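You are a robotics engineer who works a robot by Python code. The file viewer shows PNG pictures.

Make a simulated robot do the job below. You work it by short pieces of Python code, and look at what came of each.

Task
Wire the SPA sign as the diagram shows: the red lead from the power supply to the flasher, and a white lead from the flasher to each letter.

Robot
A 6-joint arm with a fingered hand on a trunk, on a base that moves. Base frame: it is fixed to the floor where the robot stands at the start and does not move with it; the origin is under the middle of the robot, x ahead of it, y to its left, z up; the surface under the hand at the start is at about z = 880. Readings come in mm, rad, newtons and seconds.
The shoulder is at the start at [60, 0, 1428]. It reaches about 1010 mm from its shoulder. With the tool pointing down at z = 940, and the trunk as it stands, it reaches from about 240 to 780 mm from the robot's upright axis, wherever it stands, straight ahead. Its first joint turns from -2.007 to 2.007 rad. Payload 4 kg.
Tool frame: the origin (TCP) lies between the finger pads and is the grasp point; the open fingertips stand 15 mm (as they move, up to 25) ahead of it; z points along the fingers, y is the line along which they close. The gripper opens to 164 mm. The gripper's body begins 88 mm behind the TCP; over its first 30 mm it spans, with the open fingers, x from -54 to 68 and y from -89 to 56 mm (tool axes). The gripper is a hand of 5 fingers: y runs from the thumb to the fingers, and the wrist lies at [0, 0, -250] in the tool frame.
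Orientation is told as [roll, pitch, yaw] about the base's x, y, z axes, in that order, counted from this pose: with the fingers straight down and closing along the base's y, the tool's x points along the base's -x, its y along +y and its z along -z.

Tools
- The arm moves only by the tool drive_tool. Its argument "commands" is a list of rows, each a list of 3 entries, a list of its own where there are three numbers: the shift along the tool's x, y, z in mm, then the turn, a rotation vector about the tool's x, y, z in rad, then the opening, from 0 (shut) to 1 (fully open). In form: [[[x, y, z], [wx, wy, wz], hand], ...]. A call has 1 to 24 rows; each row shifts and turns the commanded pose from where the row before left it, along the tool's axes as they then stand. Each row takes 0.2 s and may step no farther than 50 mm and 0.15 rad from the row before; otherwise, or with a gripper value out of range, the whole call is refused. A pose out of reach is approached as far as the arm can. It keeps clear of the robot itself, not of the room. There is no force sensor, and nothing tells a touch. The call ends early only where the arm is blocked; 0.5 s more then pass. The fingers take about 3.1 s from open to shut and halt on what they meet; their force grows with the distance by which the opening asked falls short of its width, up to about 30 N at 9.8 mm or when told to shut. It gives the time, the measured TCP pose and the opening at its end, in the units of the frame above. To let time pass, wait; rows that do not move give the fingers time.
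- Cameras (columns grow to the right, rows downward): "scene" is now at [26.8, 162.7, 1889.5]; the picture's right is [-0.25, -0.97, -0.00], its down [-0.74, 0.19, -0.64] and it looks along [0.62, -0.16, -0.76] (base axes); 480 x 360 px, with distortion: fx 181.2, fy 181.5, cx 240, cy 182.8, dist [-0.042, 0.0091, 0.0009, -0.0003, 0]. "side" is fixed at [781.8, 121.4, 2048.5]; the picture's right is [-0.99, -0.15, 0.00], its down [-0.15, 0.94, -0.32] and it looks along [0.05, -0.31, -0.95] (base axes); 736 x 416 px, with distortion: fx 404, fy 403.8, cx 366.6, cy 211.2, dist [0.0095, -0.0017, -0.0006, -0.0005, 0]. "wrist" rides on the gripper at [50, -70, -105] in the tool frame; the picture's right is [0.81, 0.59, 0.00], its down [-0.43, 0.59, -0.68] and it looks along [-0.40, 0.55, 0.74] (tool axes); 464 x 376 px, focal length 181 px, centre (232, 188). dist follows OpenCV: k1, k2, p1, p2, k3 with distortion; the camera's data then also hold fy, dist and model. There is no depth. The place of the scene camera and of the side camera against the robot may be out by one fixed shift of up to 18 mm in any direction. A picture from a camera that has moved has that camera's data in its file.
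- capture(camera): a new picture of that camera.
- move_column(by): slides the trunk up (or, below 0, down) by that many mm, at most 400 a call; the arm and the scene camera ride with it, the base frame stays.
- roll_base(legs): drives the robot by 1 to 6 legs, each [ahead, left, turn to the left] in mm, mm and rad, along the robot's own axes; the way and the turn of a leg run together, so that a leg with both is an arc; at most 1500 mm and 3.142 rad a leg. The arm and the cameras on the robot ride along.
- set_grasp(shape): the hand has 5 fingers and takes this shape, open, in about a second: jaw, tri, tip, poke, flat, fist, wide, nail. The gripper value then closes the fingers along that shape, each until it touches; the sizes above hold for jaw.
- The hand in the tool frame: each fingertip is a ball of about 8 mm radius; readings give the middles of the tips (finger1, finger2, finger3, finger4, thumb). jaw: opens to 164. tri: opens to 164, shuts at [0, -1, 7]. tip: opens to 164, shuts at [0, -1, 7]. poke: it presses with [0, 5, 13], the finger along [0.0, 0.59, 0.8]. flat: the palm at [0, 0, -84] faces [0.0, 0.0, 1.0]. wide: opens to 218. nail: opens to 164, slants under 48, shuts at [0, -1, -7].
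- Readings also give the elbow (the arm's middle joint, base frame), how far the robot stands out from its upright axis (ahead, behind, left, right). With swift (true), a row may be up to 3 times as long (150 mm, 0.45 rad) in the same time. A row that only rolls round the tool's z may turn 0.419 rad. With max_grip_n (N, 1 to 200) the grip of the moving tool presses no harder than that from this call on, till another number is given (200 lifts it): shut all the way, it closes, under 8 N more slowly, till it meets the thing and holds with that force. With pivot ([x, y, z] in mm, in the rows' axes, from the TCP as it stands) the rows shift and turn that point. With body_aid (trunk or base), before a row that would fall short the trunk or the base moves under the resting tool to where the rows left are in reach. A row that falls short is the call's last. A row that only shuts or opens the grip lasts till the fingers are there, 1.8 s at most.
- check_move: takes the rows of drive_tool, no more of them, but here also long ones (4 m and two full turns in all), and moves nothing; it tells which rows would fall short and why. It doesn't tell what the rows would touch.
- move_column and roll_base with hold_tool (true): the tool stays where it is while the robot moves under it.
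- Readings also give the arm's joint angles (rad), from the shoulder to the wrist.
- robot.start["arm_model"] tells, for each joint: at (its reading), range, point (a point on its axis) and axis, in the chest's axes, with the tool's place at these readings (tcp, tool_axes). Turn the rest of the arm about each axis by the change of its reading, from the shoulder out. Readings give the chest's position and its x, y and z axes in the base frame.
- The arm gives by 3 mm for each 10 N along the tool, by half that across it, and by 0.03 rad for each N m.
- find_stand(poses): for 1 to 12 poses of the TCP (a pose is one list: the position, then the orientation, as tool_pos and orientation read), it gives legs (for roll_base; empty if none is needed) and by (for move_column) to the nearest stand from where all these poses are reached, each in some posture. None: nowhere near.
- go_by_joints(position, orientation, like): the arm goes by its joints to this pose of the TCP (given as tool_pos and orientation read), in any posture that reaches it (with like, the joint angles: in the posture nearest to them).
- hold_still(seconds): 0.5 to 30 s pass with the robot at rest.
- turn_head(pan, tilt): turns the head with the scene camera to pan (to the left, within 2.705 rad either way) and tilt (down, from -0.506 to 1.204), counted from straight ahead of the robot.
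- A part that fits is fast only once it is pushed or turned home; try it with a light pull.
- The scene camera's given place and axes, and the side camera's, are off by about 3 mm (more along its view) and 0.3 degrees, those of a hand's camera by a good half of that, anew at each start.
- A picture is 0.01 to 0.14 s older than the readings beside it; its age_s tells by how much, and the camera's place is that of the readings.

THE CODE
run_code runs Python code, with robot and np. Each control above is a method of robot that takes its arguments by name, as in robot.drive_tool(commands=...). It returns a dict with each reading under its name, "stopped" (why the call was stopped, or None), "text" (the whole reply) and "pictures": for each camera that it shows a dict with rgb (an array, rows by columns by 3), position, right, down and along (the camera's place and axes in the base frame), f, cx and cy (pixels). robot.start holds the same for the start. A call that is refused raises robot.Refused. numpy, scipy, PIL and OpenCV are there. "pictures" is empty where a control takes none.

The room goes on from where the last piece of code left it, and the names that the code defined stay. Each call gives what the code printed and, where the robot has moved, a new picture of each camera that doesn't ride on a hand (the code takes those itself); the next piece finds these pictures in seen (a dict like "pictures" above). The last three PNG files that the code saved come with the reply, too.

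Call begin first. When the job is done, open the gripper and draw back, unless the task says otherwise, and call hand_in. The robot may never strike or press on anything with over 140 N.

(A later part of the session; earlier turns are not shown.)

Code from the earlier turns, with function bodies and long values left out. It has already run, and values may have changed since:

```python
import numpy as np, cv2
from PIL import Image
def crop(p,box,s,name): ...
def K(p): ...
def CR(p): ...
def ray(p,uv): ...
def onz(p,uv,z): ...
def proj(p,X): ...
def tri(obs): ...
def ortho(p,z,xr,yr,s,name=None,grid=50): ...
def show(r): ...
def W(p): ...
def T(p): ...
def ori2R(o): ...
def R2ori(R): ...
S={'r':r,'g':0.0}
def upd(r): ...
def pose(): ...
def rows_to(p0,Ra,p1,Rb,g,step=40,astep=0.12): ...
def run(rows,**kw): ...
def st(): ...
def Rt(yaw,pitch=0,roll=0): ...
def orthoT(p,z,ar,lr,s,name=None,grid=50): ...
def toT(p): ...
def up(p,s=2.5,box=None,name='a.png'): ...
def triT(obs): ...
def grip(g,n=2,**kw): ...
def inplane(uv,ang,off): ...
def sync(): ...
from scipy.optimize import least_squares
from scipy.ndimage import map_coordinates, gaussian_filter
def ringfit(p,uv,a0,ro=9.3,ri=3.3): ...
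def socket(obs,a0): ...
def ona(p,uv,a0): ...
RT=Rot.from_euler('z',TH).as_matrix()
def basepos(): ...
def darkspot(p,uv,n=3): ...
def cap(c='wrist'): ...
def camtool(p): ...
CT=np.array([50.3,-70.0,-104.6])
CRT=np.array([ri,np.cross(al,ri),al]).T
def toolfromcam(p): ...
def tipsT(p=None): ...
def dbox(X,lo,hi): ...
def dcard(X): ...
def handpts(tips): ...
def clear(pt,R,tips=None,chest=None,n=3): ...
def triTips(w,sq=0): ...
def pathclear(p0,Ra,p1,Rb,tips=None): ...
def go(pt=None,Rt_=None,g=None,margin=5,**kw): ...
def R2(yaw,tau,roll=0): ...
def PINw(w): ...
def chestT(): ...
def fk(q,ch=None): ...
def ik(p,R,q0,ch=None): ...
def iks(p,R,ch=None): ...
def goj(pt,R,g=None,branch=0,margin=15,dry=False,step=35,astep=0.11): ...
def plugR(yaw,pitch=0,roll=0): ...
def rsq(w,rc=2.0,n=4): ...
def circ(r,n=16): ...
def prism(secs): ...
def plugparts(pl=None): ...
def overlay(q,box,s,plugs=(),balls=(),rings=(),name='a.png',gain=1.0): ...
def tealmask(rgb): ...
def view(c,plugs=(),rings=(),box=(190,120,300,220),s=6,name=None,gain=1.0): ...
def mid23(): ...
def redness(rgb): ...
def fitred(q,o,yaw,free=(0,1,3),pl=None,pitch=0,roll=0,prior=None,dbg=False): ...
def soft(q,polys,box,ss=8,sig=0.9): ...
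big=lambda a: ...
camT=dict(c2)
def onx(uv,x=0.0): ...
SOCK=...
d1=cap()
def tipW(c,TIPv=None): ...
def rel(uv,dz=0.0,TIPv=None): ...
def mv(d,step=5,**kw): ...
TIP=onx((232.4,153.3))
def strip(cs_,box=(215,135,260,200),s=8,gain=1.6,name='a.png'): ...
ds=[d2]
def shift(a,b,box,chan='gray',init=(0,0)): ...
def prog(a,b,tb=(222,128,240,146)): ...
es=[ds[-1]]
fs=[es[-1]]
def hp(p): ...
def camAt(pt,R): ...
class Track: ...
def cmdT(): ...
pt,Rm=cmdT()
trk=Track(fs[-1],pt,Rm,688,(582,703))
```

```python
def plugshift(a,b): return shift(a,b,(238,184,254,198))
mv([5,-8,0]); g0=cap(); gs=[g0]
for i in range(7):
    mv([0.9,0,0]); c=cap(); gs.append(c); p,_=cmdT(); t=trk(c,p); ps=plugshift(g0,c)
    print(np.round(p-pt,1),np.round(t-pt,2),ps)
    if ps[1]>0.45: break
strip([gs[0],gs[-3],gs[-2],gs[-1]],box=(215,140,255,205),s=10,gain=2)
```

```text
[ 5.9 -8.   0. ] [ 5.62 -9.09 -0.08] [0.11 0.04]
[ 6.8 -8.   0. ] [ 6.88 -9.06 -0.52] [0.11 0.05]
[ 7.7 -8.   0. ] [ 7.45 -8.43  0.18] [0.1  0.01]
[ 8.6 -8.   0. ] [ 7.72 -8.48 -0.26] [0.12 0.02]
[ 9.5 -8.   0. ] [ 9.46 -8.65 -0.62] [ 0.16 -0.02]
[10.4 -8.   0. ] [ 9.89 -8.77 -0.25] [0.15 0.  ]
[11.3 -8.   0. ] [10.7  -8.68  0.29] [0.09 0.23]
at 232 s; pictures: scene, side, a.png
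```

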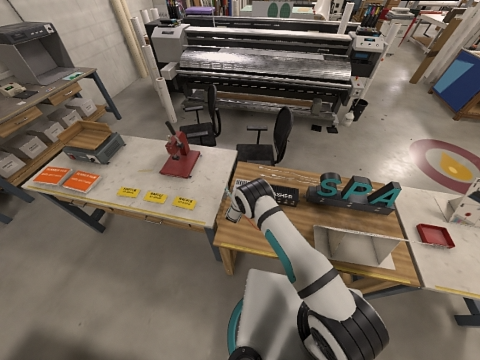

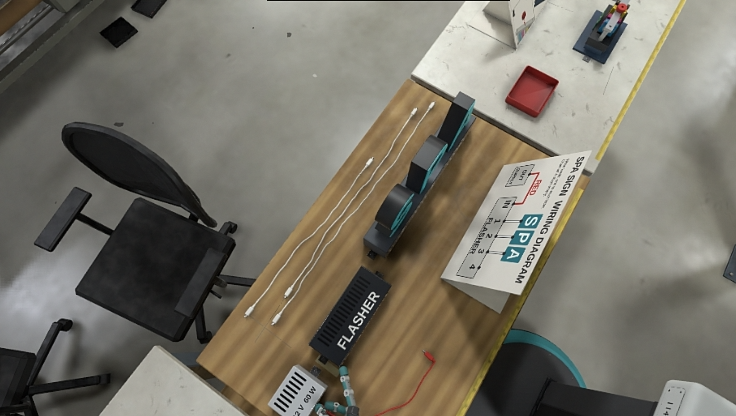

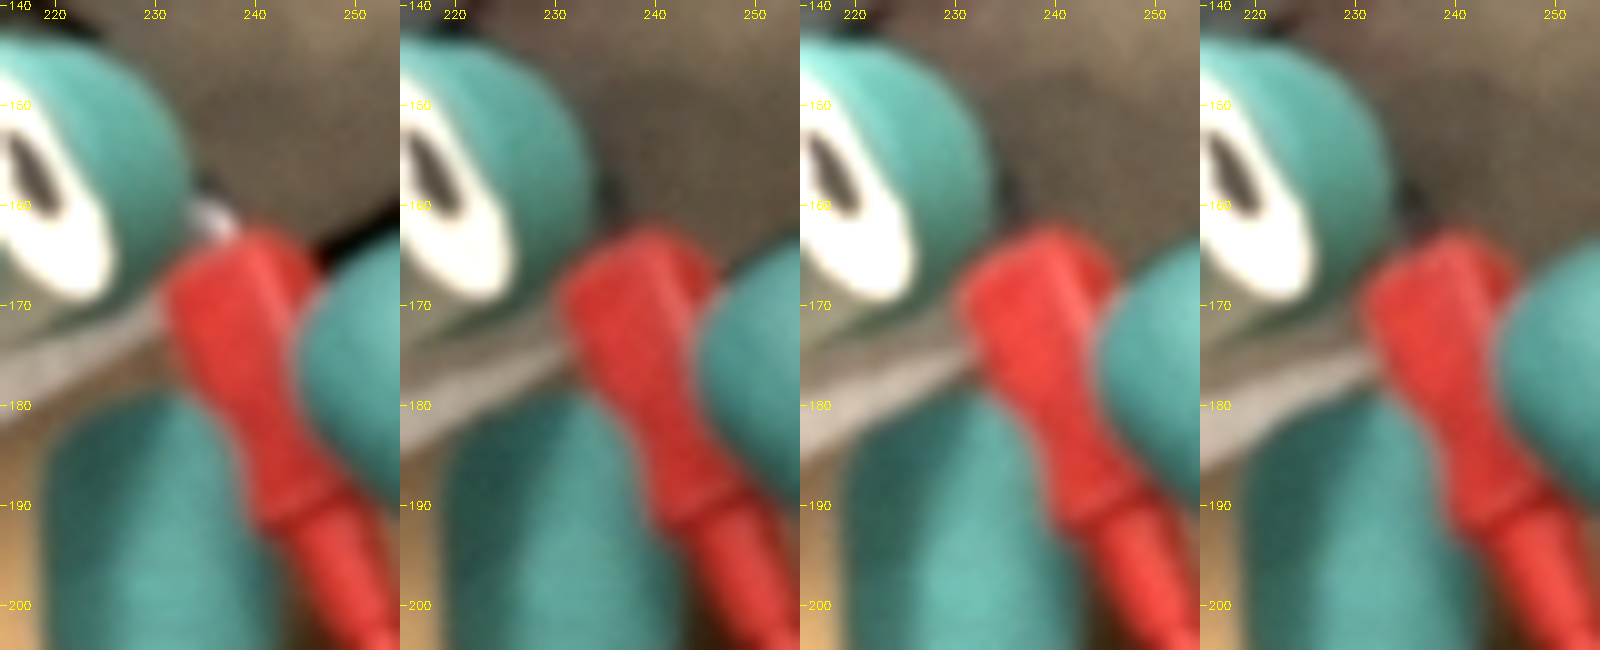

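```python
mv([-4,0,0])
h=darkspot(fs[-1],(232,147.3),2); print(h)
Rm=RT.T@S['cR']
# hole in the tracker's frame, from all views where it is clear
hv=[(d1,darkspot(d1,(228.7,141.2),3),trk(d1,pt+[-6.4,1.5,0.4])),(fs[-1],np.array([231.6,147.3]),pt)]
for c,u,p in hv:
    q=camAt(p,Rm); d=ray(q,u); o=q['position']; print('hole',np.round(o+d*((688-o[0])/d[0]),2),np.round(p-pt,2))
q=camAt(pt+[10.4,0,0],Rm)
for u in ((233.7,157.3),(234,158),(233.4,156.6)):
    d=ray(q,np.array(u)); o=q['position']; X=o+d*((688-o[0])/d[0]); print(u,'tip',np.round(X,2),'tool',np.round(Rm.T@(X-pt-[10.4,0,0]),1))
up(fs[-1],22,(222,138,256,176),'a.png')
```

```text
[231.88275423 147.50358765]
hole [688.   641.49 916.08] [-6.57  0.66 -0.39]
hole [688.   641.21 915.88] [0. 0. 0.]
(233.7, 157.3) tip [688.   642.38 917.  ] tool [ 0.1  1.8 30.4]
(234, 158) tip [688.   642.87 915.64] tool [-0.4  3.  31.1]
(233.4, 156.6) tip [688.   641.9  918.34] tool [ 0.5  0.7 29.7]
at 235 s; pictures: scene, side, a.png
```

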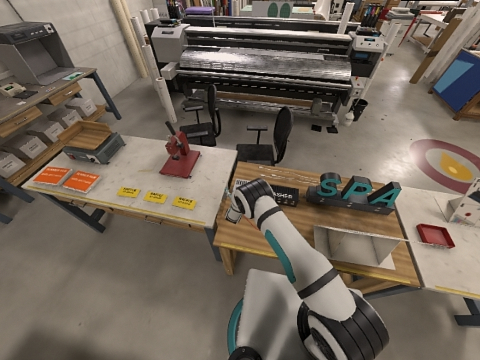

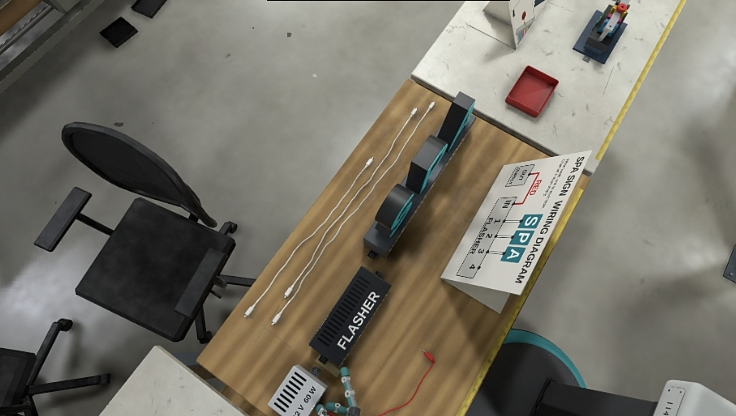

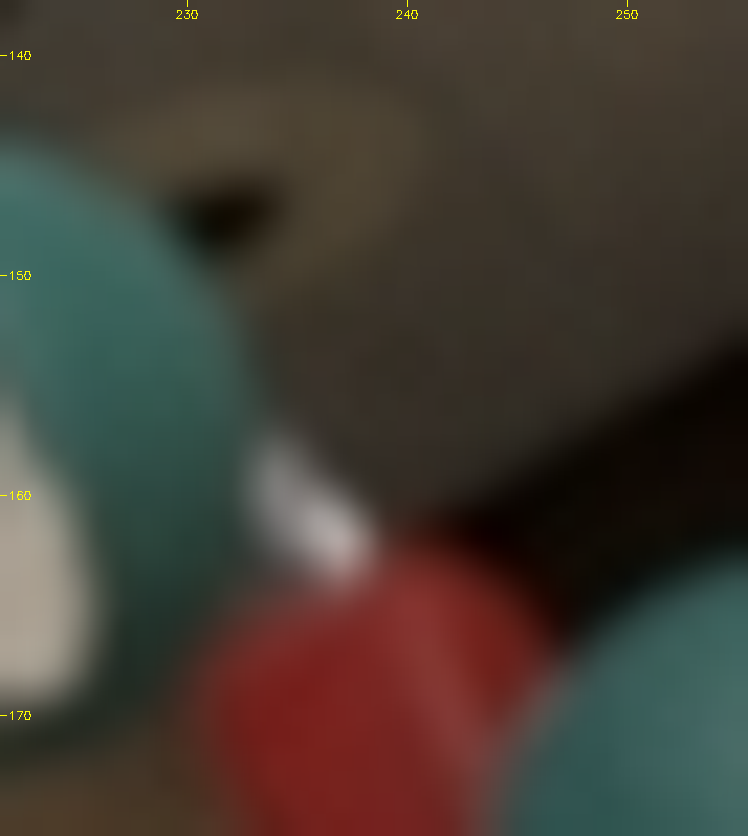

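```python
def probe(dl,dz,a_from=8.5,a_to=16,stp=0.9,thr=0.35):
    p,_=cmdT(); mv(pt+[7,dl,dz]-p); mv([a_from-7,0,0]); ref=cap(); t=trk(ref,cmdT()[0]); e=pt+[0,dl,dz]-t
    mv([0,0.7*e[1],0.7*e[2]]); log=[]
    while cmdT()[0][0]-pt[0]<a_to:
        mv([stp,0,0]); c=cap(); t=trk(c,cmdT()[0]); ps=plugshift(ref,c); log.append((np.round(t-pt,1).tolist(),ps.tolist()))
        if ps[1]>thr: break
    print(dl,dz); [print('    ',l) for l in log[-4:]]
    return c
hs=[]
for dl,dz in ((-0.8,-1.5),(-0.3,-3),(-1.2,0),(-1.7,1.5)):
    hs.append(probe(dl,dz)); p,_=cmdT(); mv([pt[0]+7-p[0],0,0])
strip(hs,box=(220,145,255,205),s=10,gain=2)
```

```text
-0.8 -1.5
     ([8.5, -1.0, -1.6], [-0.05, 0.01])
     ([9.9, -1.0, -2.1], [-0.03, -0.0])
     ([10.7, -0.9, -2.5], [0.29, 0.33])
     ([11.3, -0.8, -1.7], [0.31, 0.56])
-0.3 -3
     ([9.3, -0.5, -2.7], [0.03, 0.0])
     ([10.6, -0.6, -2.5], [0.02, 0.06])
     ([11.2, -0.6, -1.8], [0.21, 0.34])
     ([11.9, -1.3, -2.1], [0.49, 0.5])
-1.2 0
     ([10.5, -1.7, -0.2], [0.35, 0.03])
     ([11.3, -1.7, -0.6], [0.62, 0.26])
     ([11.3, -1.7, -0.5], [0.58, 0.28])
     ([12.2, -1.6, -0.5], [0.65, 0.47])
-1.7 1.5
     ([11.9, -2.1, 1.0], [0.42, 0.03])
     ([12.5, -2.0, 0.8], [0.53, 0.24])
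     ([13.1, -1.9, 1.5], [0.39, 0.28])
     ([13.4, -1.8, 1.5], [0.52, 0.45])
at 265 s; pictures: scene, side, a.png
```

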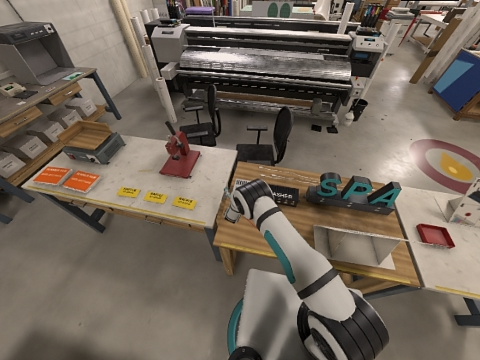

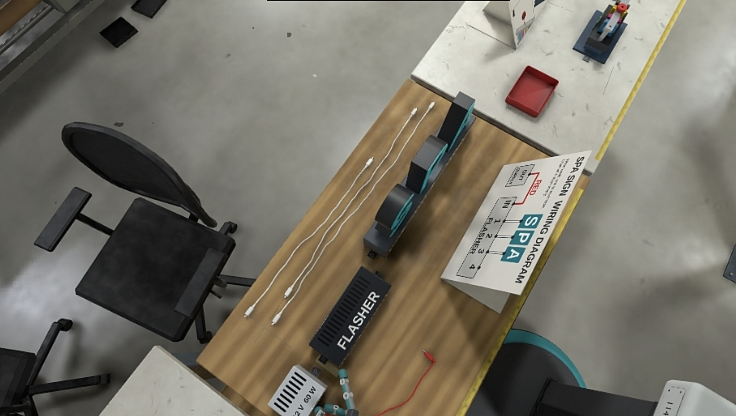

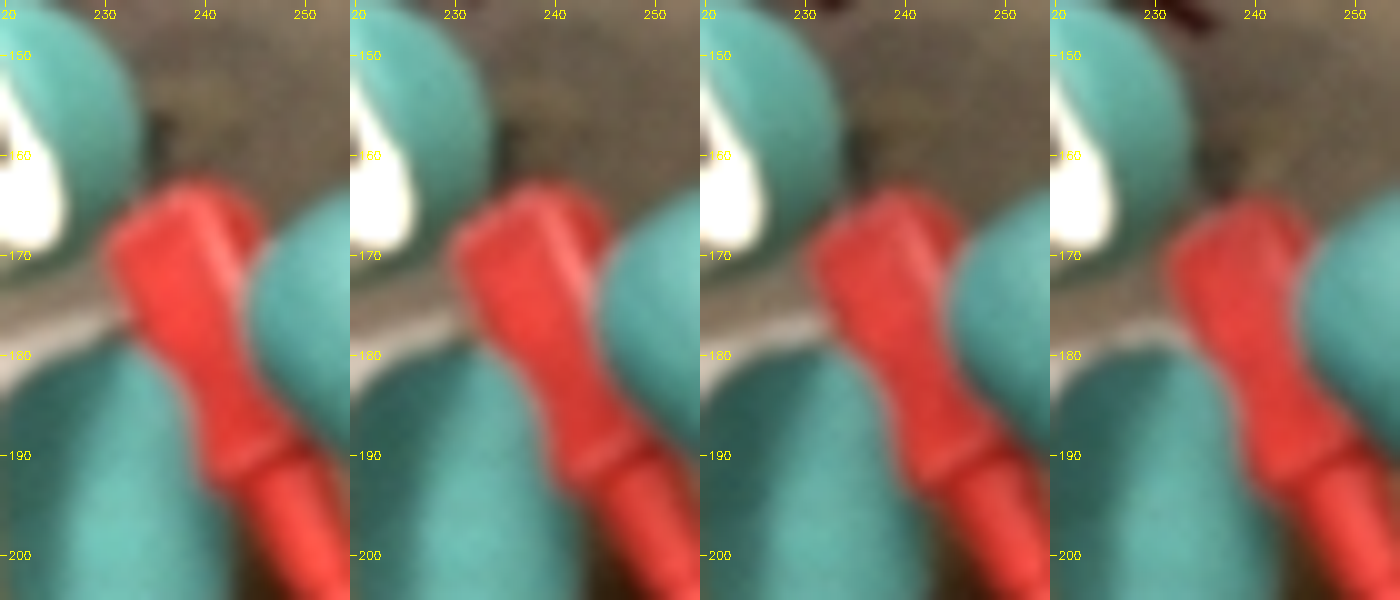

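```python
R=R2(0,55)
mv([-30,0,0],step=15)
go(np.array([600,630,900.])-R@np.array([0,13,6.3]),R,step=15)
go(np.array([600,630,890.5])-R@np.array([0,13,6.3]),R,step=5,margin=None)
for w in (24,30,38):
    go(np.array([600,630,891.])-R@PINw(w),R,w/164,margin=None,chk=False); r=grip(w/164,2,max_grip_n=10)
go(np.array([585,630,910.])-R@PINw(38),R,step=10)
c=cap(); x,e=fitred(toT(c),[617,630,886.4],0); print(np.round(x,1),e)
view(c,[(x[:3],plugR(*x[3:]))],box=(200,125,290,215),s=10,name='a.png')
```

```text
[615.8 629.9 886.4   4.    0.    0. ] 7.813000678003085
at 275 s; pictures: scene, side, a.png
```

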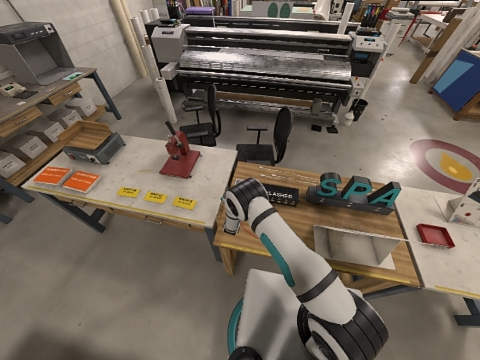

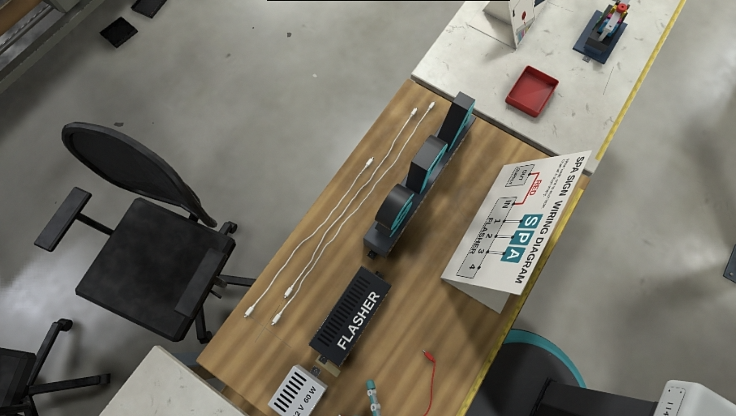

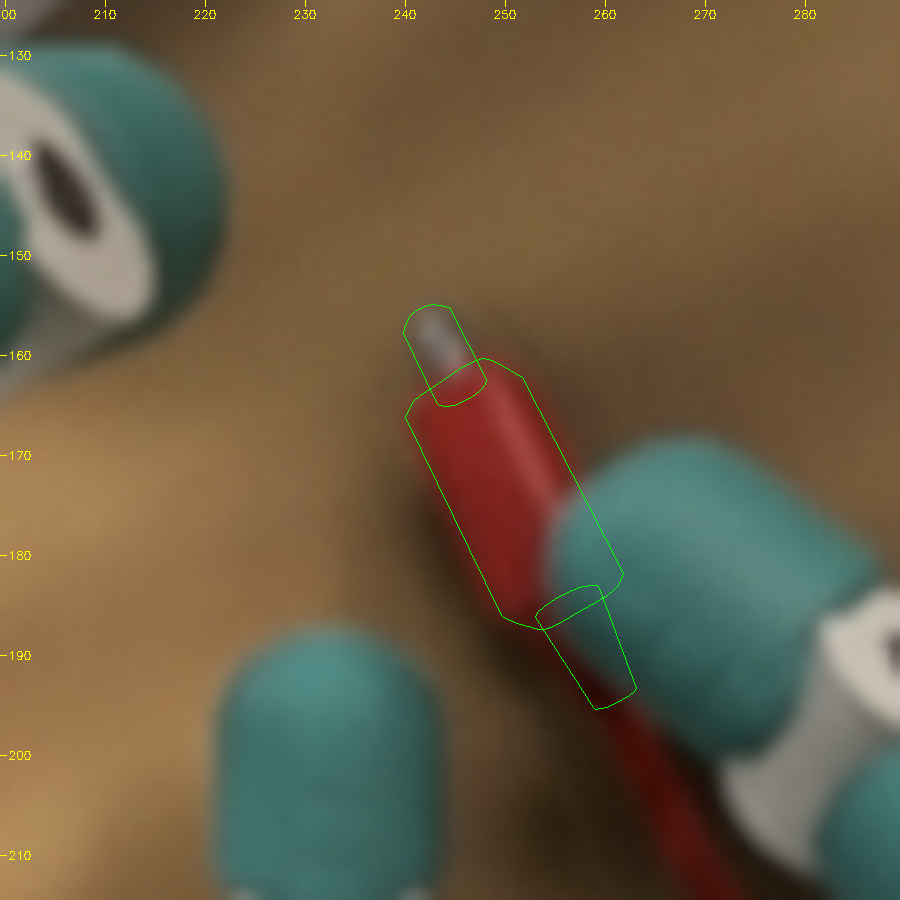

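```python
yaw=x[3]; R=R2(yaw,50); ax=plugR(yaw)[:,0]; pin=x[:3]-ax*30.5; pin[2]=889.3
go(pin+[0,0,12]-R@PINw(34),R,34/164); grip(34/164,2)
go(pin+[0,0,0.7]-R@PINw(34),R,margin=None); print(pin,mid23()); ks=[cap()]
for w in (28,23,19):
    go(pin+[0,0,0.3]-R@PINw(w),R,w/164,margin=None,chk=False,max_grip_n=5); r=grip(w/164,3); print(w,mid23(),r['gripper_width'],r['fingertips']); ks.append(cap())
strip(ks,box=(215,135,270,205),s=7,gain=1.3)
```

```text
[585.37858993 627.83080331 889.3       ] [584.5 629.  889.7]
28 [586.2 628.1 890.4] 27.8 [[111.5, -35.9, -10.9], [12.9, 16.9, 6.6], [-13.8, 18.0, 5.9], [-113.3, -35.4, -10.9], [0.2, -21.7, 5.7]]
23 [584.9 627.2 890.3] 23.7 [[113.1, -36.9, -10.8], [10.9, 15.9, 5.6], [-10.8, 15.9, 6.2], [-112.7, -37.1, -11.4], [0.0, -20.0, 5.8]]
19 [585.1 625.9 891.3] 18.7 [[112.1, -36.5, -10.0], [10.8, 14.4, 6.1], [-10.4, 14.5, 5.3], [-111.9, -36.2, -10.5], [-0.2, -18.1, 6.0]]
at 282 s; pictures: scene, side, a.png
```

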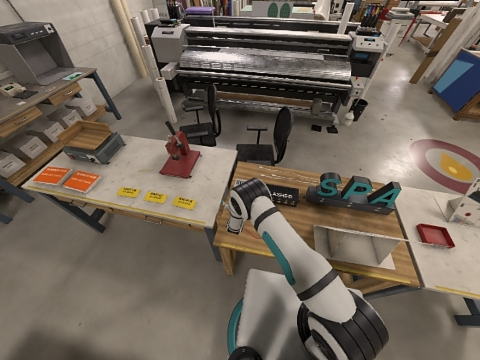

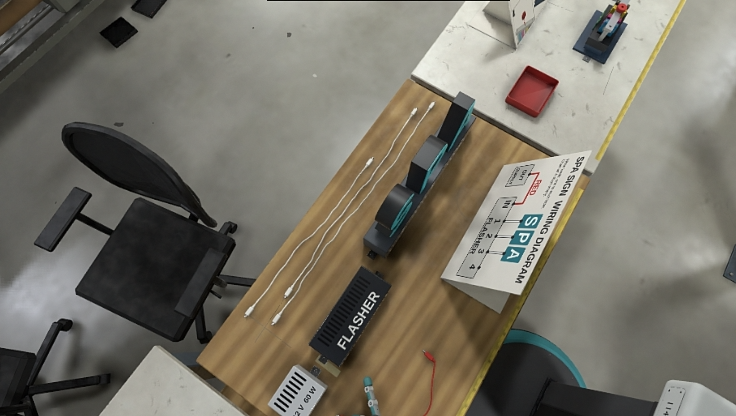

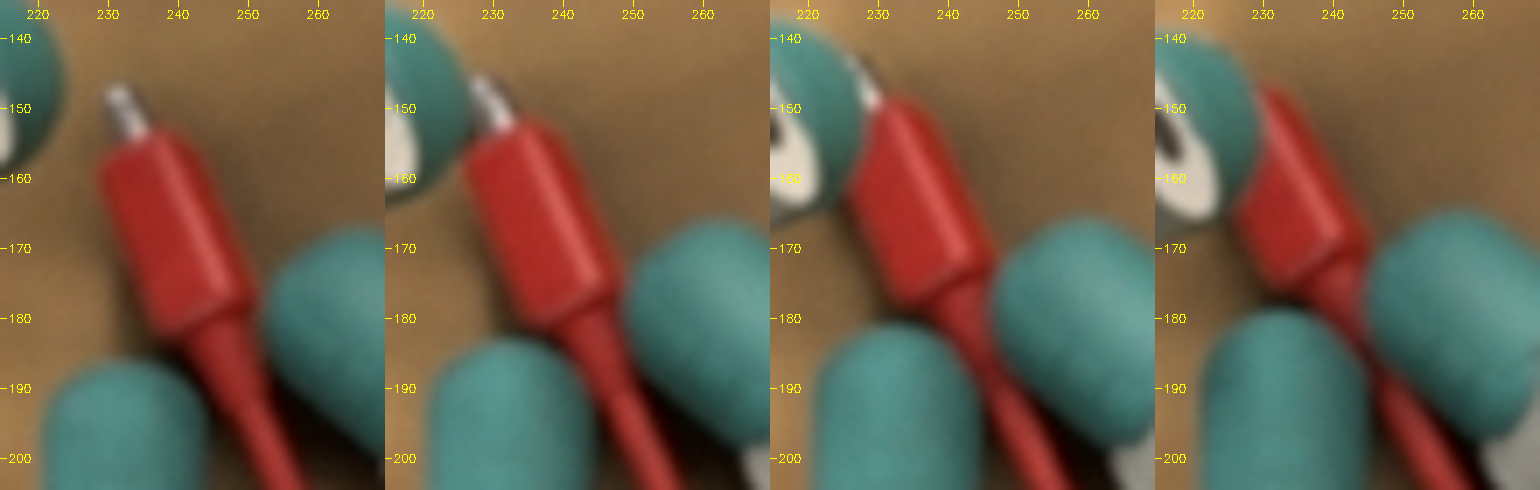

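```python
ks=[ks[-1]]
go(pin+ax*3+[0,0,-0.3]-R@PINw(23),R,23/164,margin=None,chk=False); r=grip(23/164,3); print(mid23(),r['gripper_width'],r['fingertips']); ks.append(cap())
go(pin+ax*3+[0,0,-0.3]-R@PINw(18),R,15/164,margin=None,chk=False,max_grip_n=5); r=grip(12/164,4); r=upd(robot.hold_still(seconds=1)); print(mid23(),r['gripper_width'],r['fingertips']); ks.append(cap())
mv([0,0,25],step=8); r=upd(robot.hold_still(seconds=1)); print(mid23(),r['gripper_width'],r['fingertips']); ks.append(cap())
strip(ks,box=(215,135,270,205),s=7,gain=1.3)
```

```text
[588.9 626.6 890.1] 22.5 [[112.1, -36.5, -10.0], [12.0, 14.6, 6.3], [-10.7, 15.5, 7.3], [-113.0, -36.7, -11.1], [-0.1, -19.9, 6.8]]
[590.1 628.5 891. ] 11.5 [[112.8, -37.4, -10.1], [9.4, 11.6, 7.1], [-9.0, 11.6, 6.8], [-112.5, -37.3, -11.4], [-0.4, -14.9, 7.2]]
[589.9 628.3 915. ] 11.9 [[112.8, -37.4, -10.1], [7.5, 10.7, 7.5], [-8.5, 11.4, 6.0], [-112.5, -37.3, -11.4], [-0.4, -14.9, 7.2]]
at 290 s; pictures: scene, side, a.png
```

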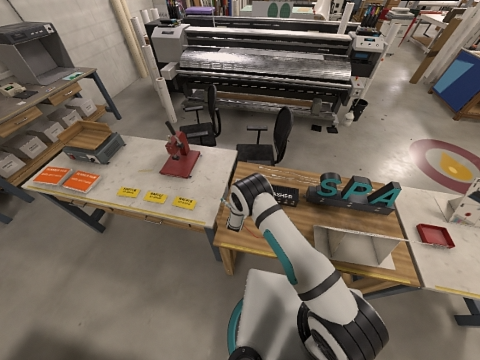

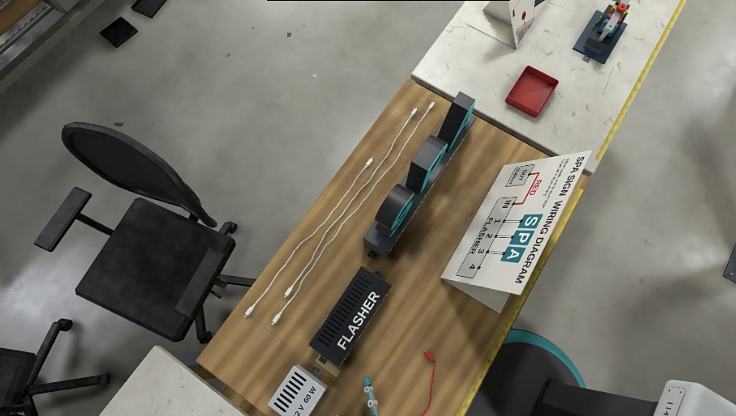

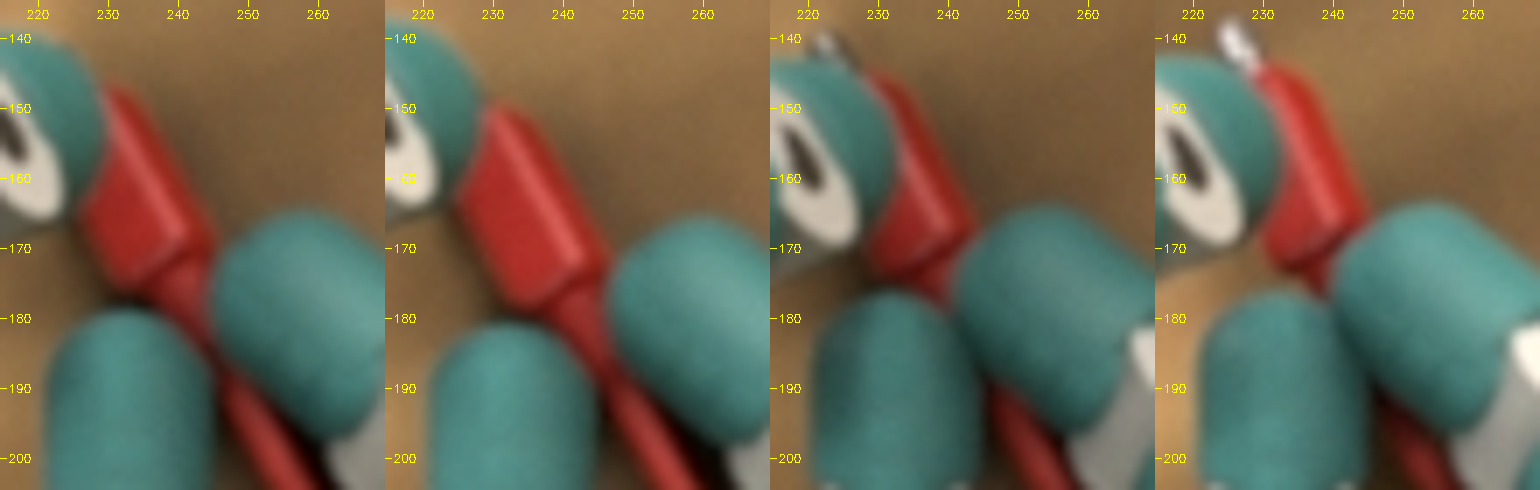

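```python
kk=ks[-2]; tp,tR=toolfromcam(kk)
for nm_,uv in (('tip',(222,140)),('rear',(236.5,172.5))):
    X=onz(kk,uv,886.8); print(nm_,'on table, tool frame',np.round(tR.T@(X-tp),1),'plane',np.round(onx(uv),1))
A,B=onx((225,138.3)),onx((238.3,172.3)); d=A-B; print(np.round(A,1),np.round(B,1),np.linalg.norm(d),np.degrees(np.arctan2(d[2],-d[1])))
Image.fromarray(np.hstack([up(k,14,(212,128,256,190),None) for k in ks[-2:]])).save('a.png')
up(ks[-1],2.2,None,'b.png')
```

```text
tip on table, tool frame [ -2.2 -12.6  42.2] plane [  0.  -15.1  36. ]
rear on table, tool frame [-1.9  8.4 17. ] plane [ 0.   5.6 12.7]
[ -0.  -11.3  44.9] [ 0.   8.4 15.8] 35.124130062022566 55.98698549224302
at 290 s; pictures: a.png, b.png
```

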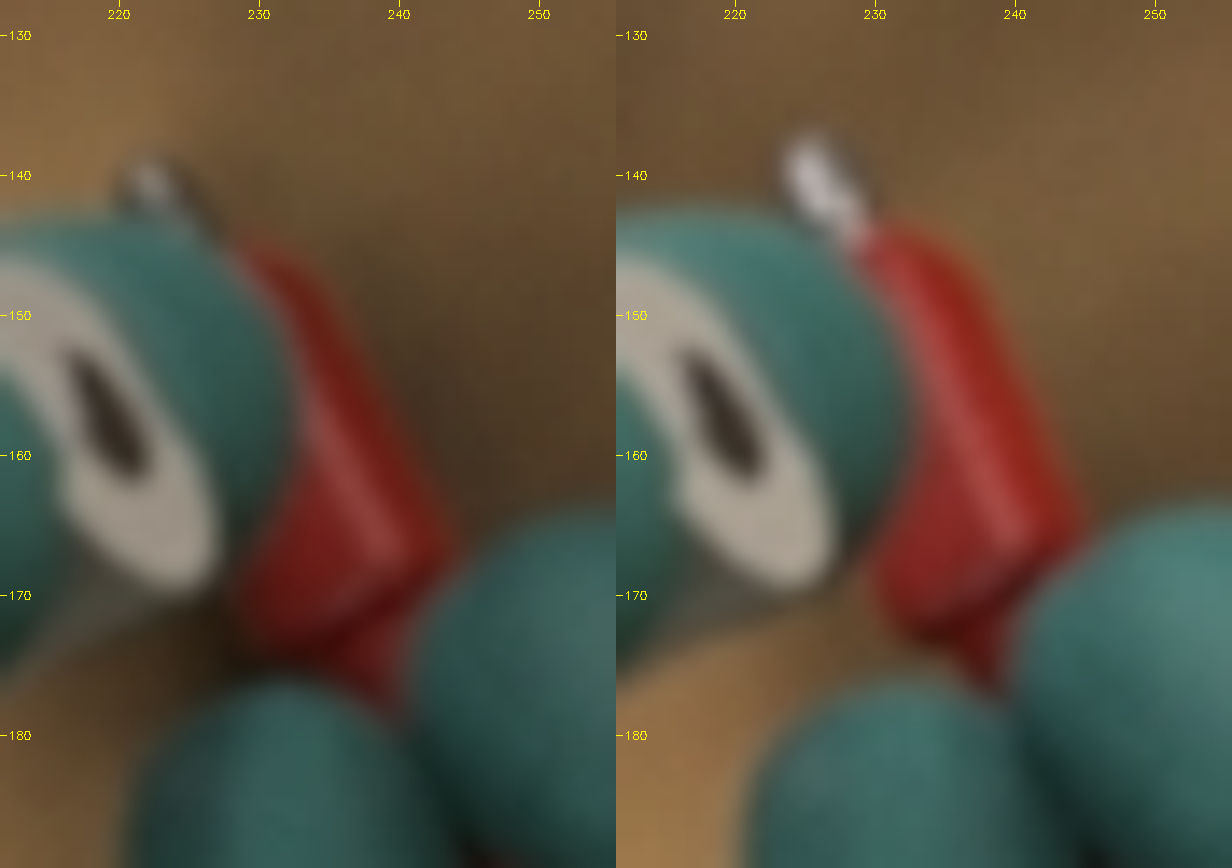

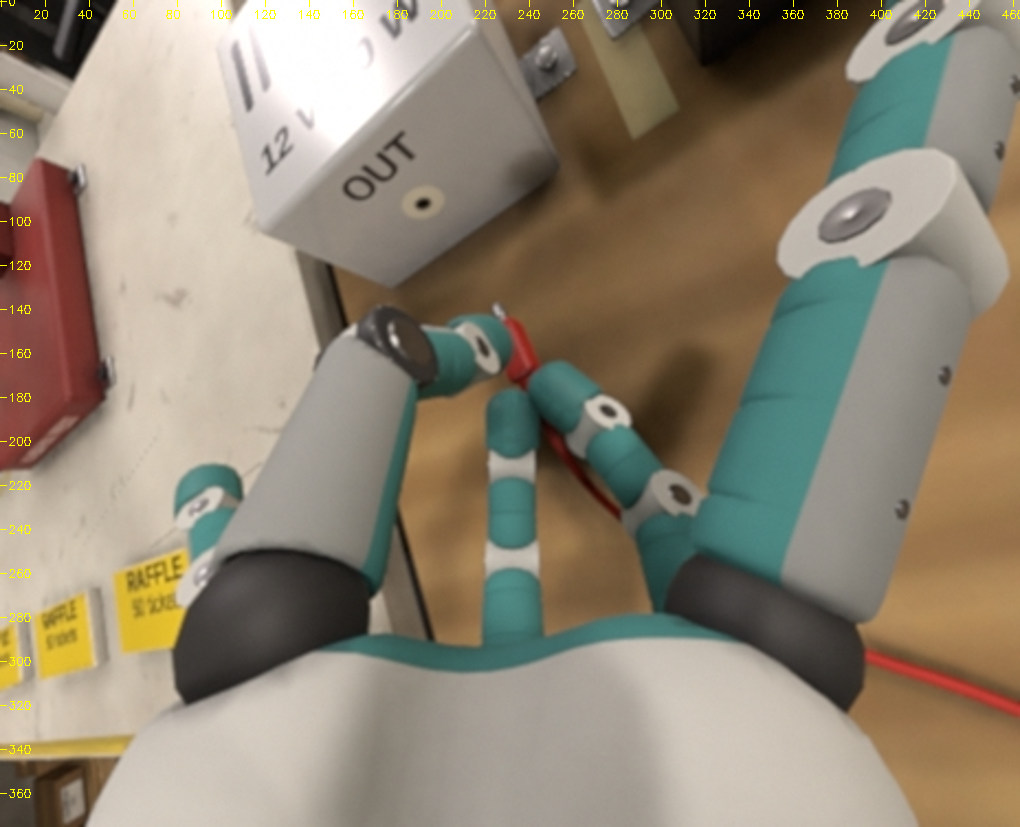

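```python
TIP=np.array([0,-11.3,44.9]); R=R2(0,56)
go(SOCK['OUT']+[-35,0,2]-R@TIP,R,step=10)
go(SOCK['OUT']+[-12,-1,-0.5]-R@TIP,R,step=8); upd(robot.hold_still(seconds=0.5)); m0=cap(); print(tipW(m0),m0['tips'].tolist())
view(m0,rings=[SOCK['OUT']],box=(205,115,260,185),s=14,name='a.png',gain=1.4)
```

```text
[674.4 641.4 914.9] [[112.8, -37.4, -10.1], [7.6, 11.4, 6.2], [-8.2, 10.6, 5.9], [-112.5, -37.3, -11.4], [-0.4, -14.9, 7.2]]
at 294 s; pictures: scene, side, a.png
```

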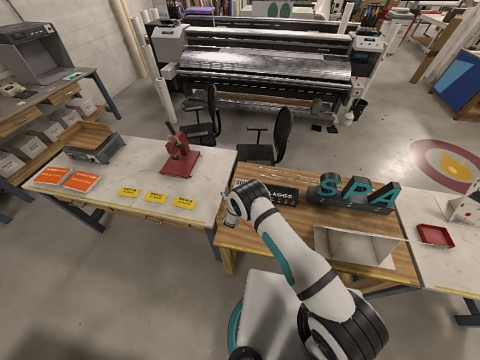

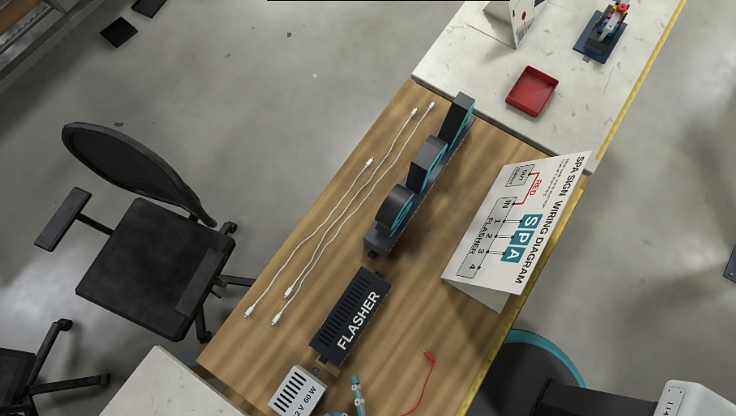

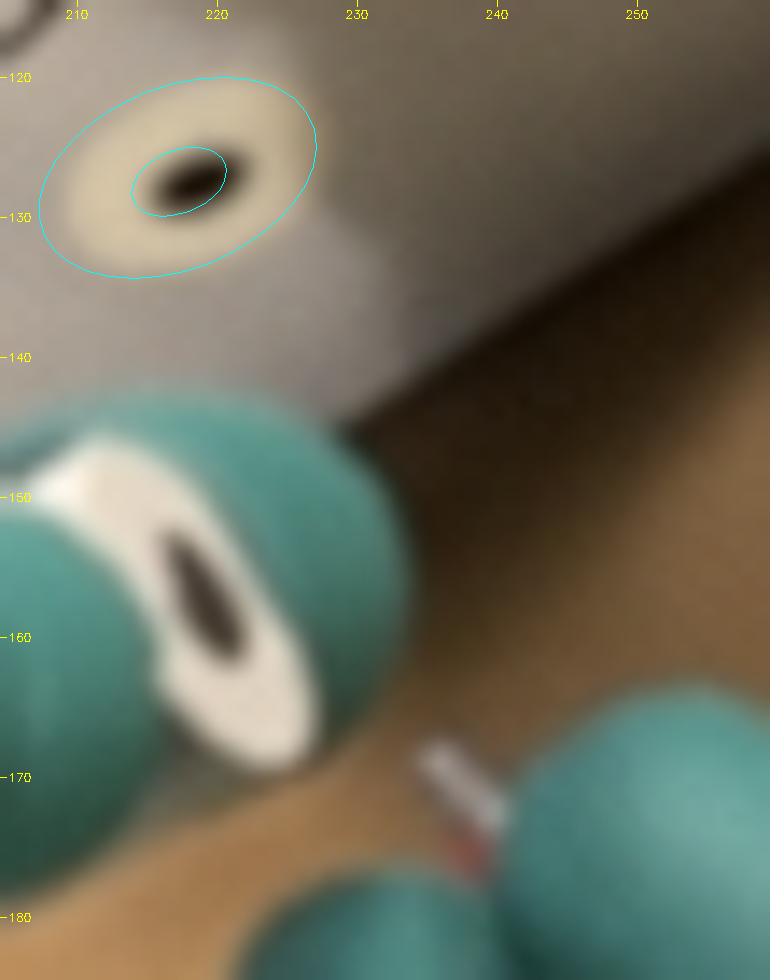

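```python
R=R2(0,52)
go(np.array([590,640,935.])-R@PINw(40),R,40/164,step=15); grip(40/164,2)
c=cap(); up(c,4,(150,90,350,290),'a.png')
```

```text
at 295 s; pictures: scene, side, a.png
```

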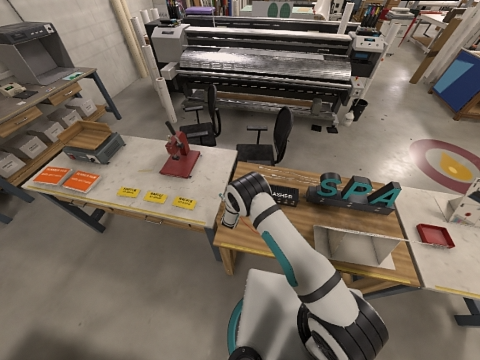

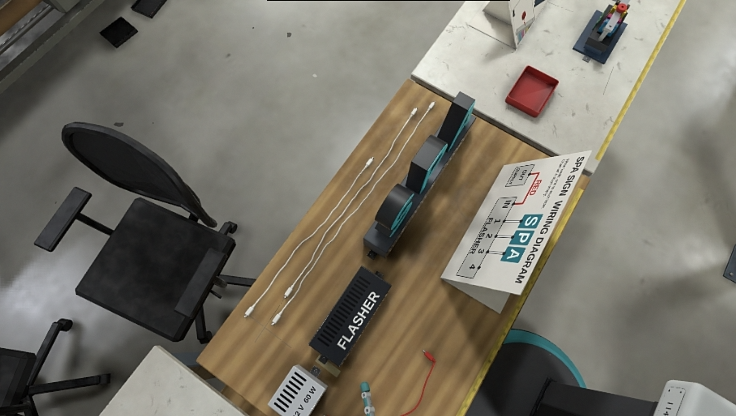

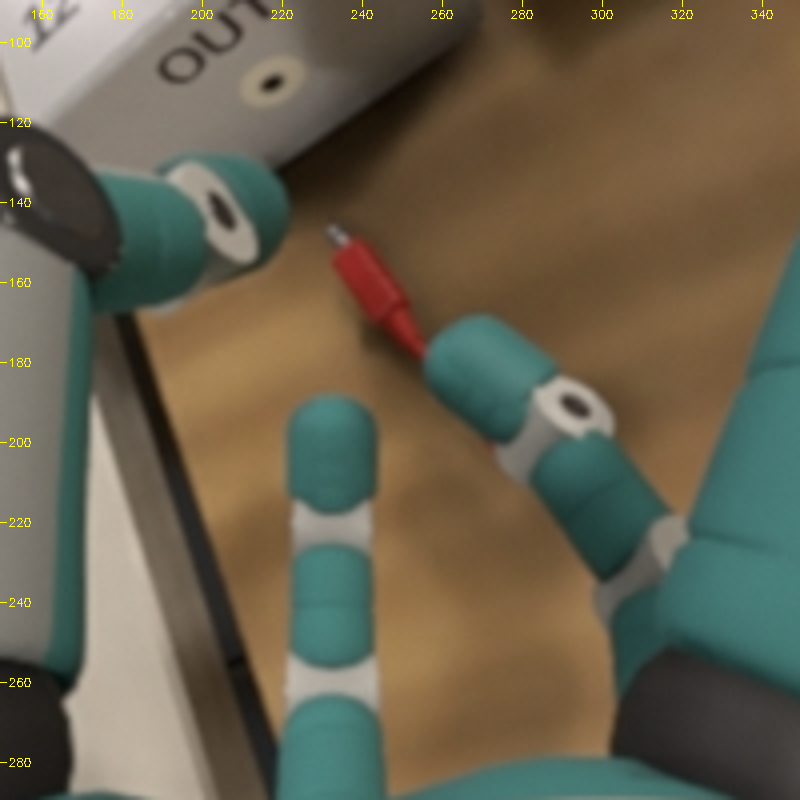

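```python
def findred(c,uf,ub,z=886.5):
    a=T(onz(c,uf,z)); b=T(onz(c,ub,z)); yw=np.degrees(np.arctan2(*(a-b)[[1,0]]))
    x,e=fitred(toT(c),a,yw); print('plug',np.round(x,1),round(e,1)); return x
x=findred(c,(236.5,151.5),(247,167))
yaw=x[3]; R=R2(yaw,55); ax=plugR(yaw)[:,0]; pin=x[:3]-ax*20.0; pin[2]=889.3
print(clear(pin-R@PINw(40),R,triTips(40)))
go(pin+[0,0,12]-R@PINw(38),R,38/164); grip(38/164,2); c=cap(); x,e=fitred(toT(c),x[:3],x[3]); print(np.round(x,1))
ax=plugR(x[3])[:,0]; pin=x[:3]-ax*20.0; pin[2]=889.3
go(pin+[0,0,0.7]-R@PINw(38),R,margin=None); print(pin,mid23()); ks=[cap()]
for w,dz in ((31,-0.5),(25,-1.5)):
    go(pin+[0,0,dz]-R@PINw(w),R,w/164,margin=None,chk=False,max_grip_n=10); r=grip(w/164,3); print(w,mid23(),r['gripper_width'],r['fingertips']); ks.append(cap())
strip(ks,box=(215,140,270,205),s=8,gain=1.3)
```

```text
plug [646.7 649.9 886.5  11.4   0.    0. ] 2.3
[(0.2, 'table', 'f2tip'), (13.7, 'flasher', 'f1tip'), (24.3, 'supply', 'Ttip')]
[646.1 651.7 886.5  12.2   0.    0. ]
[626.54704528 647.43757228 889.3       ] [627.1 646.9 893. ]
31 [627.1 646.5 890.9] 29.5 [[112.4, -36.7, -10.8], [13.4, 19.2, 7.1], [-13.8, 19.1, 7.0], [-111.7, -36.5, -11.1], [-0.2, -22.6, 6.1]]
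25 [628.  647.4 892.6] 24.2 [[110.7, -35.4, -8.7], [13.1, 15.6, 7.1], [-13.0, 15.8, 6.4], [-112.6, -36.3, -10.8], [-0.4, -21.5, 7.1]]
at 301 s; pictures: scene, side, a.png
```

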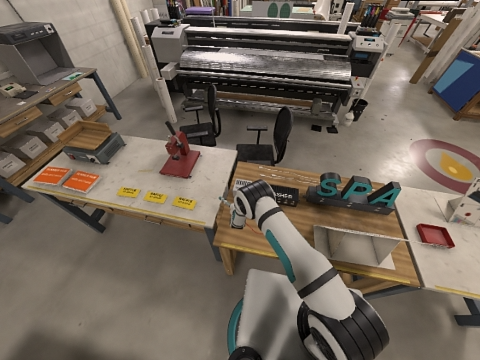

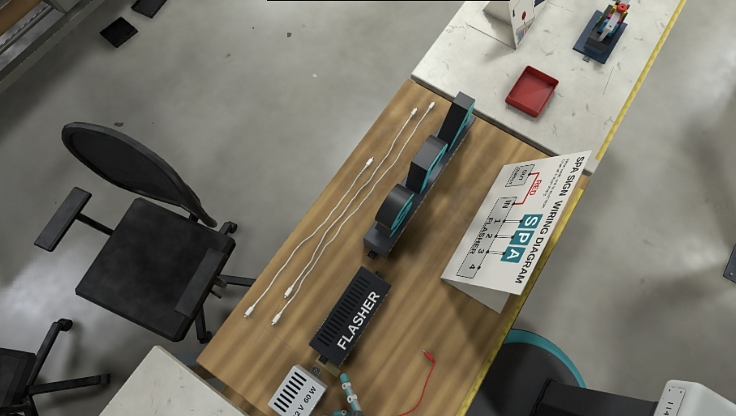

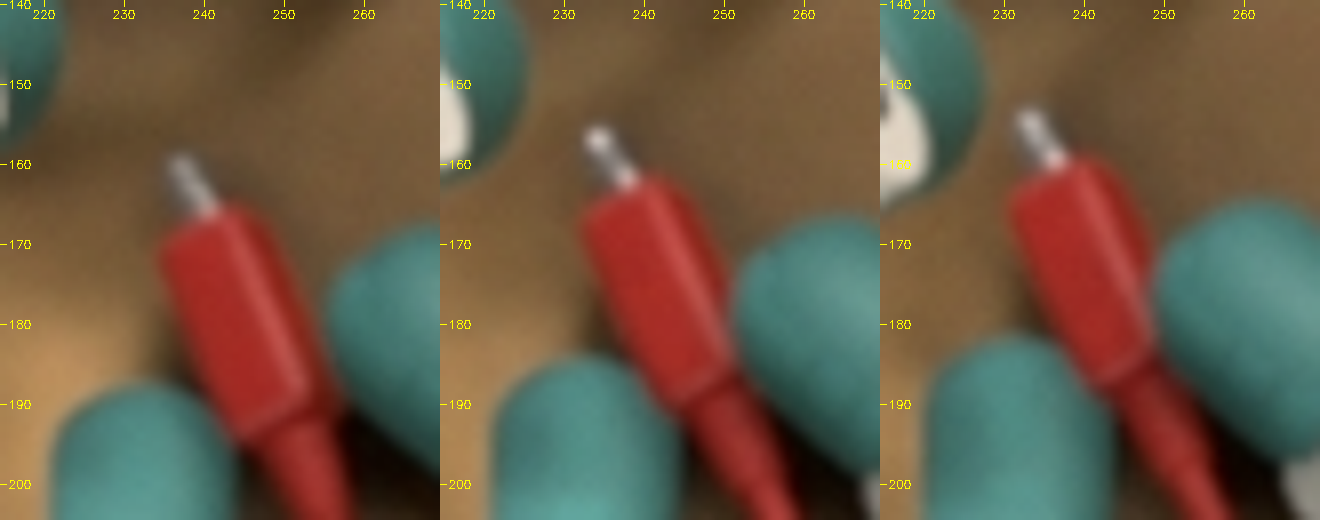

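```python
go(pin+[0,0,2]-R@PINw(36),R,36/164,margin=None,chk=False); grip(36/164,2)
go(pin+[0,0,25]-R@PINw(36),R,step=10)
def pinz(c):
    tp,tR=toolfromcam(c); v=(c['tips'][1]+c['tips'][2])/2
    return T((tp+tR@v+c['tp']+c['tR']@v)/2)
for tau in (55,48,40,25):
    R=R2(0,tau); p=np.array([610,585,889.3])
    go(p+[0,0,25]-R@PINw(28),R,28/164); grip(28/164,2)
    out=[]
    for dz in (8,5,3,1.5,0,-1.5,-3):
        go(p+[0,0,dz]-R@PINw(28),R,margin=None,chk=False,step=6); c=cap(); out.append(round(pinz(c)[2],1))
    print(tau,'cmd',[889.3+d for d in (8,5,3,1.5,0,-1.5,-3)],'got',out)
    go(p+[0,0,25]-R@PINw(28),R,margin=None,step=10)
```

```text
DEVIATION [-0.7  0.9  3.9] 0.006 
55 cmd [897.3, 894.3, 892.3, 890.8, 889.3, 887.8, 886.3] got [np.float64(896.3), np.float64(894.1), np.float64(892.2), np.float64(892.4), np.float64(891.9), np.float64(891.6), np.float64(891.6)]
48 cmd [897.3, 894.3, 892.3, 890.8, 889.3, 887.8, 886.3] got [np.float64(898.2), np.float64(894.2), np.float64(893.2), np.float64(889.5), np.float64(889.9), np.float64(889.0), np.float64(889.9)]
40 cmd [897.3, 894.3, 892.3, 890.8, 889.3, 887.8, 886.3] got [np.float64(898.2), np.float64(894.1), np.float64(892.5), np.float64(891.3), np.float64(890.1), np.float64(888.9), np.float64(889.8)]
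25 cmd [897.3, 894.3, 892.3, 890.8, 889.3, 887.8, 886.3] got [np.float64(896.8), np.float64(894.7), np.float64(892.9), np.float64(890.6), np.float64(889.4), np.float64(889.6), np.float64(888.6)]
at 330 s; pictures: scene, side
```

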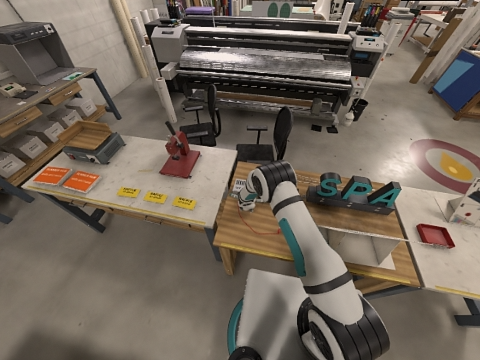

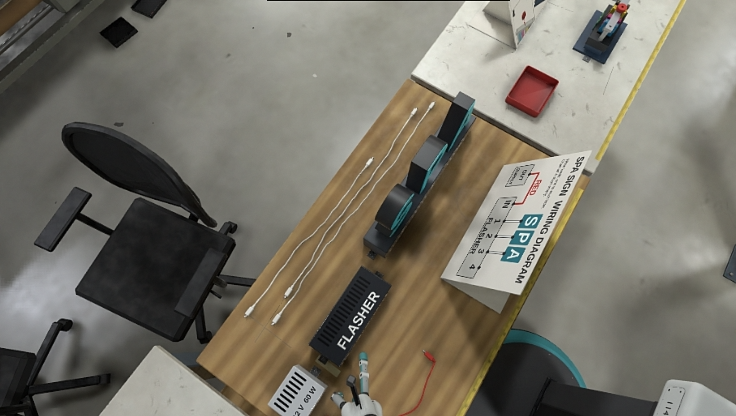

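```python
ZT=881.5; ZP=886.9
def pick2(x,tau=48,back=20.0,refit=None,wend=(31,26,22)):
    yaw=x[3]; R=R2(yaw,tau); ax=plugR(yaw)[:,0]; pin=x[:3]-ax*back; pin[2]=889.5
    go(pin+[0,0,14]-R@PINw(38),R,38/164,step=20); grip(38/164,2); c=cap()
    if refit: 
        x=refit(c,x); print('refit',np.round(x,1)); R=R2(x[3],tau); ax=plugR(x[3])[:,0]; pin=x[:3]-ax*back; pin[2]=889.5
    go(pin+[0,0,0.8]-R@PINw(38),R,margin=None,chk=False,step=8); ks=[cap()]; print(np.round(pin,1),np.round(pinz(ks[-1]),1))
    for w in wend:
        go(pin+[0,0,-1.2]-R@PINw(w),R,w/164,margin=None,chk=False,max_grip_n=10); r=grip(w/164,3); ks.append(cap()); print(w,np.round(pinz(ks[-1]),1),r['gripper_width'],r['fingertips'])
    return ks
rf=lambda c,x: fitred(toT(c),[x[0],x[1],ZP],x[3])[0]
go(np.array([620,640,925.])-R2(12,48)@PINw(38),R2(12,48))
ks=pick2(np.array([647,651.7,ZP,12,0,0]),refit=rf)
strip(ks,box=(215,140,270,205),s=7,gain=1.3)
```

```text
refit [648.6 652.2 886.9  14.9   0.    0. ]
[629.2 647.1 889.5] [628.4 647.3 888.7]
31 [630.8 646.1 889.1] 29.6 [[111.9, -36.6, -10.7], [14.4, 19.3, 7.0], [-13.5, 19.5, 7.1], [-112.9, -37.1, -10.4], [0.2, -24.2, 6.6]]
26 [630.5 647.3 888.8] 25.9 [[114.0, -36.4, -10.5], [12.7, 16.8, 6.0], [-12.9, 16.8, 7.6], [-111.4, -36.2, -9.4], [-0.1, -20.2, 7.0]]
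22 [631.6 647.4 889.6] 21.7 [[113.0, -36.1, -10.9], [12.3, 15.1, 7.0], [-12.0, 14.5, 6.9], [-108.4, -35.1, -6.8], [0.1, -18.8, 5.3]]
at 339 s; pictures: scene, side, a.png
```

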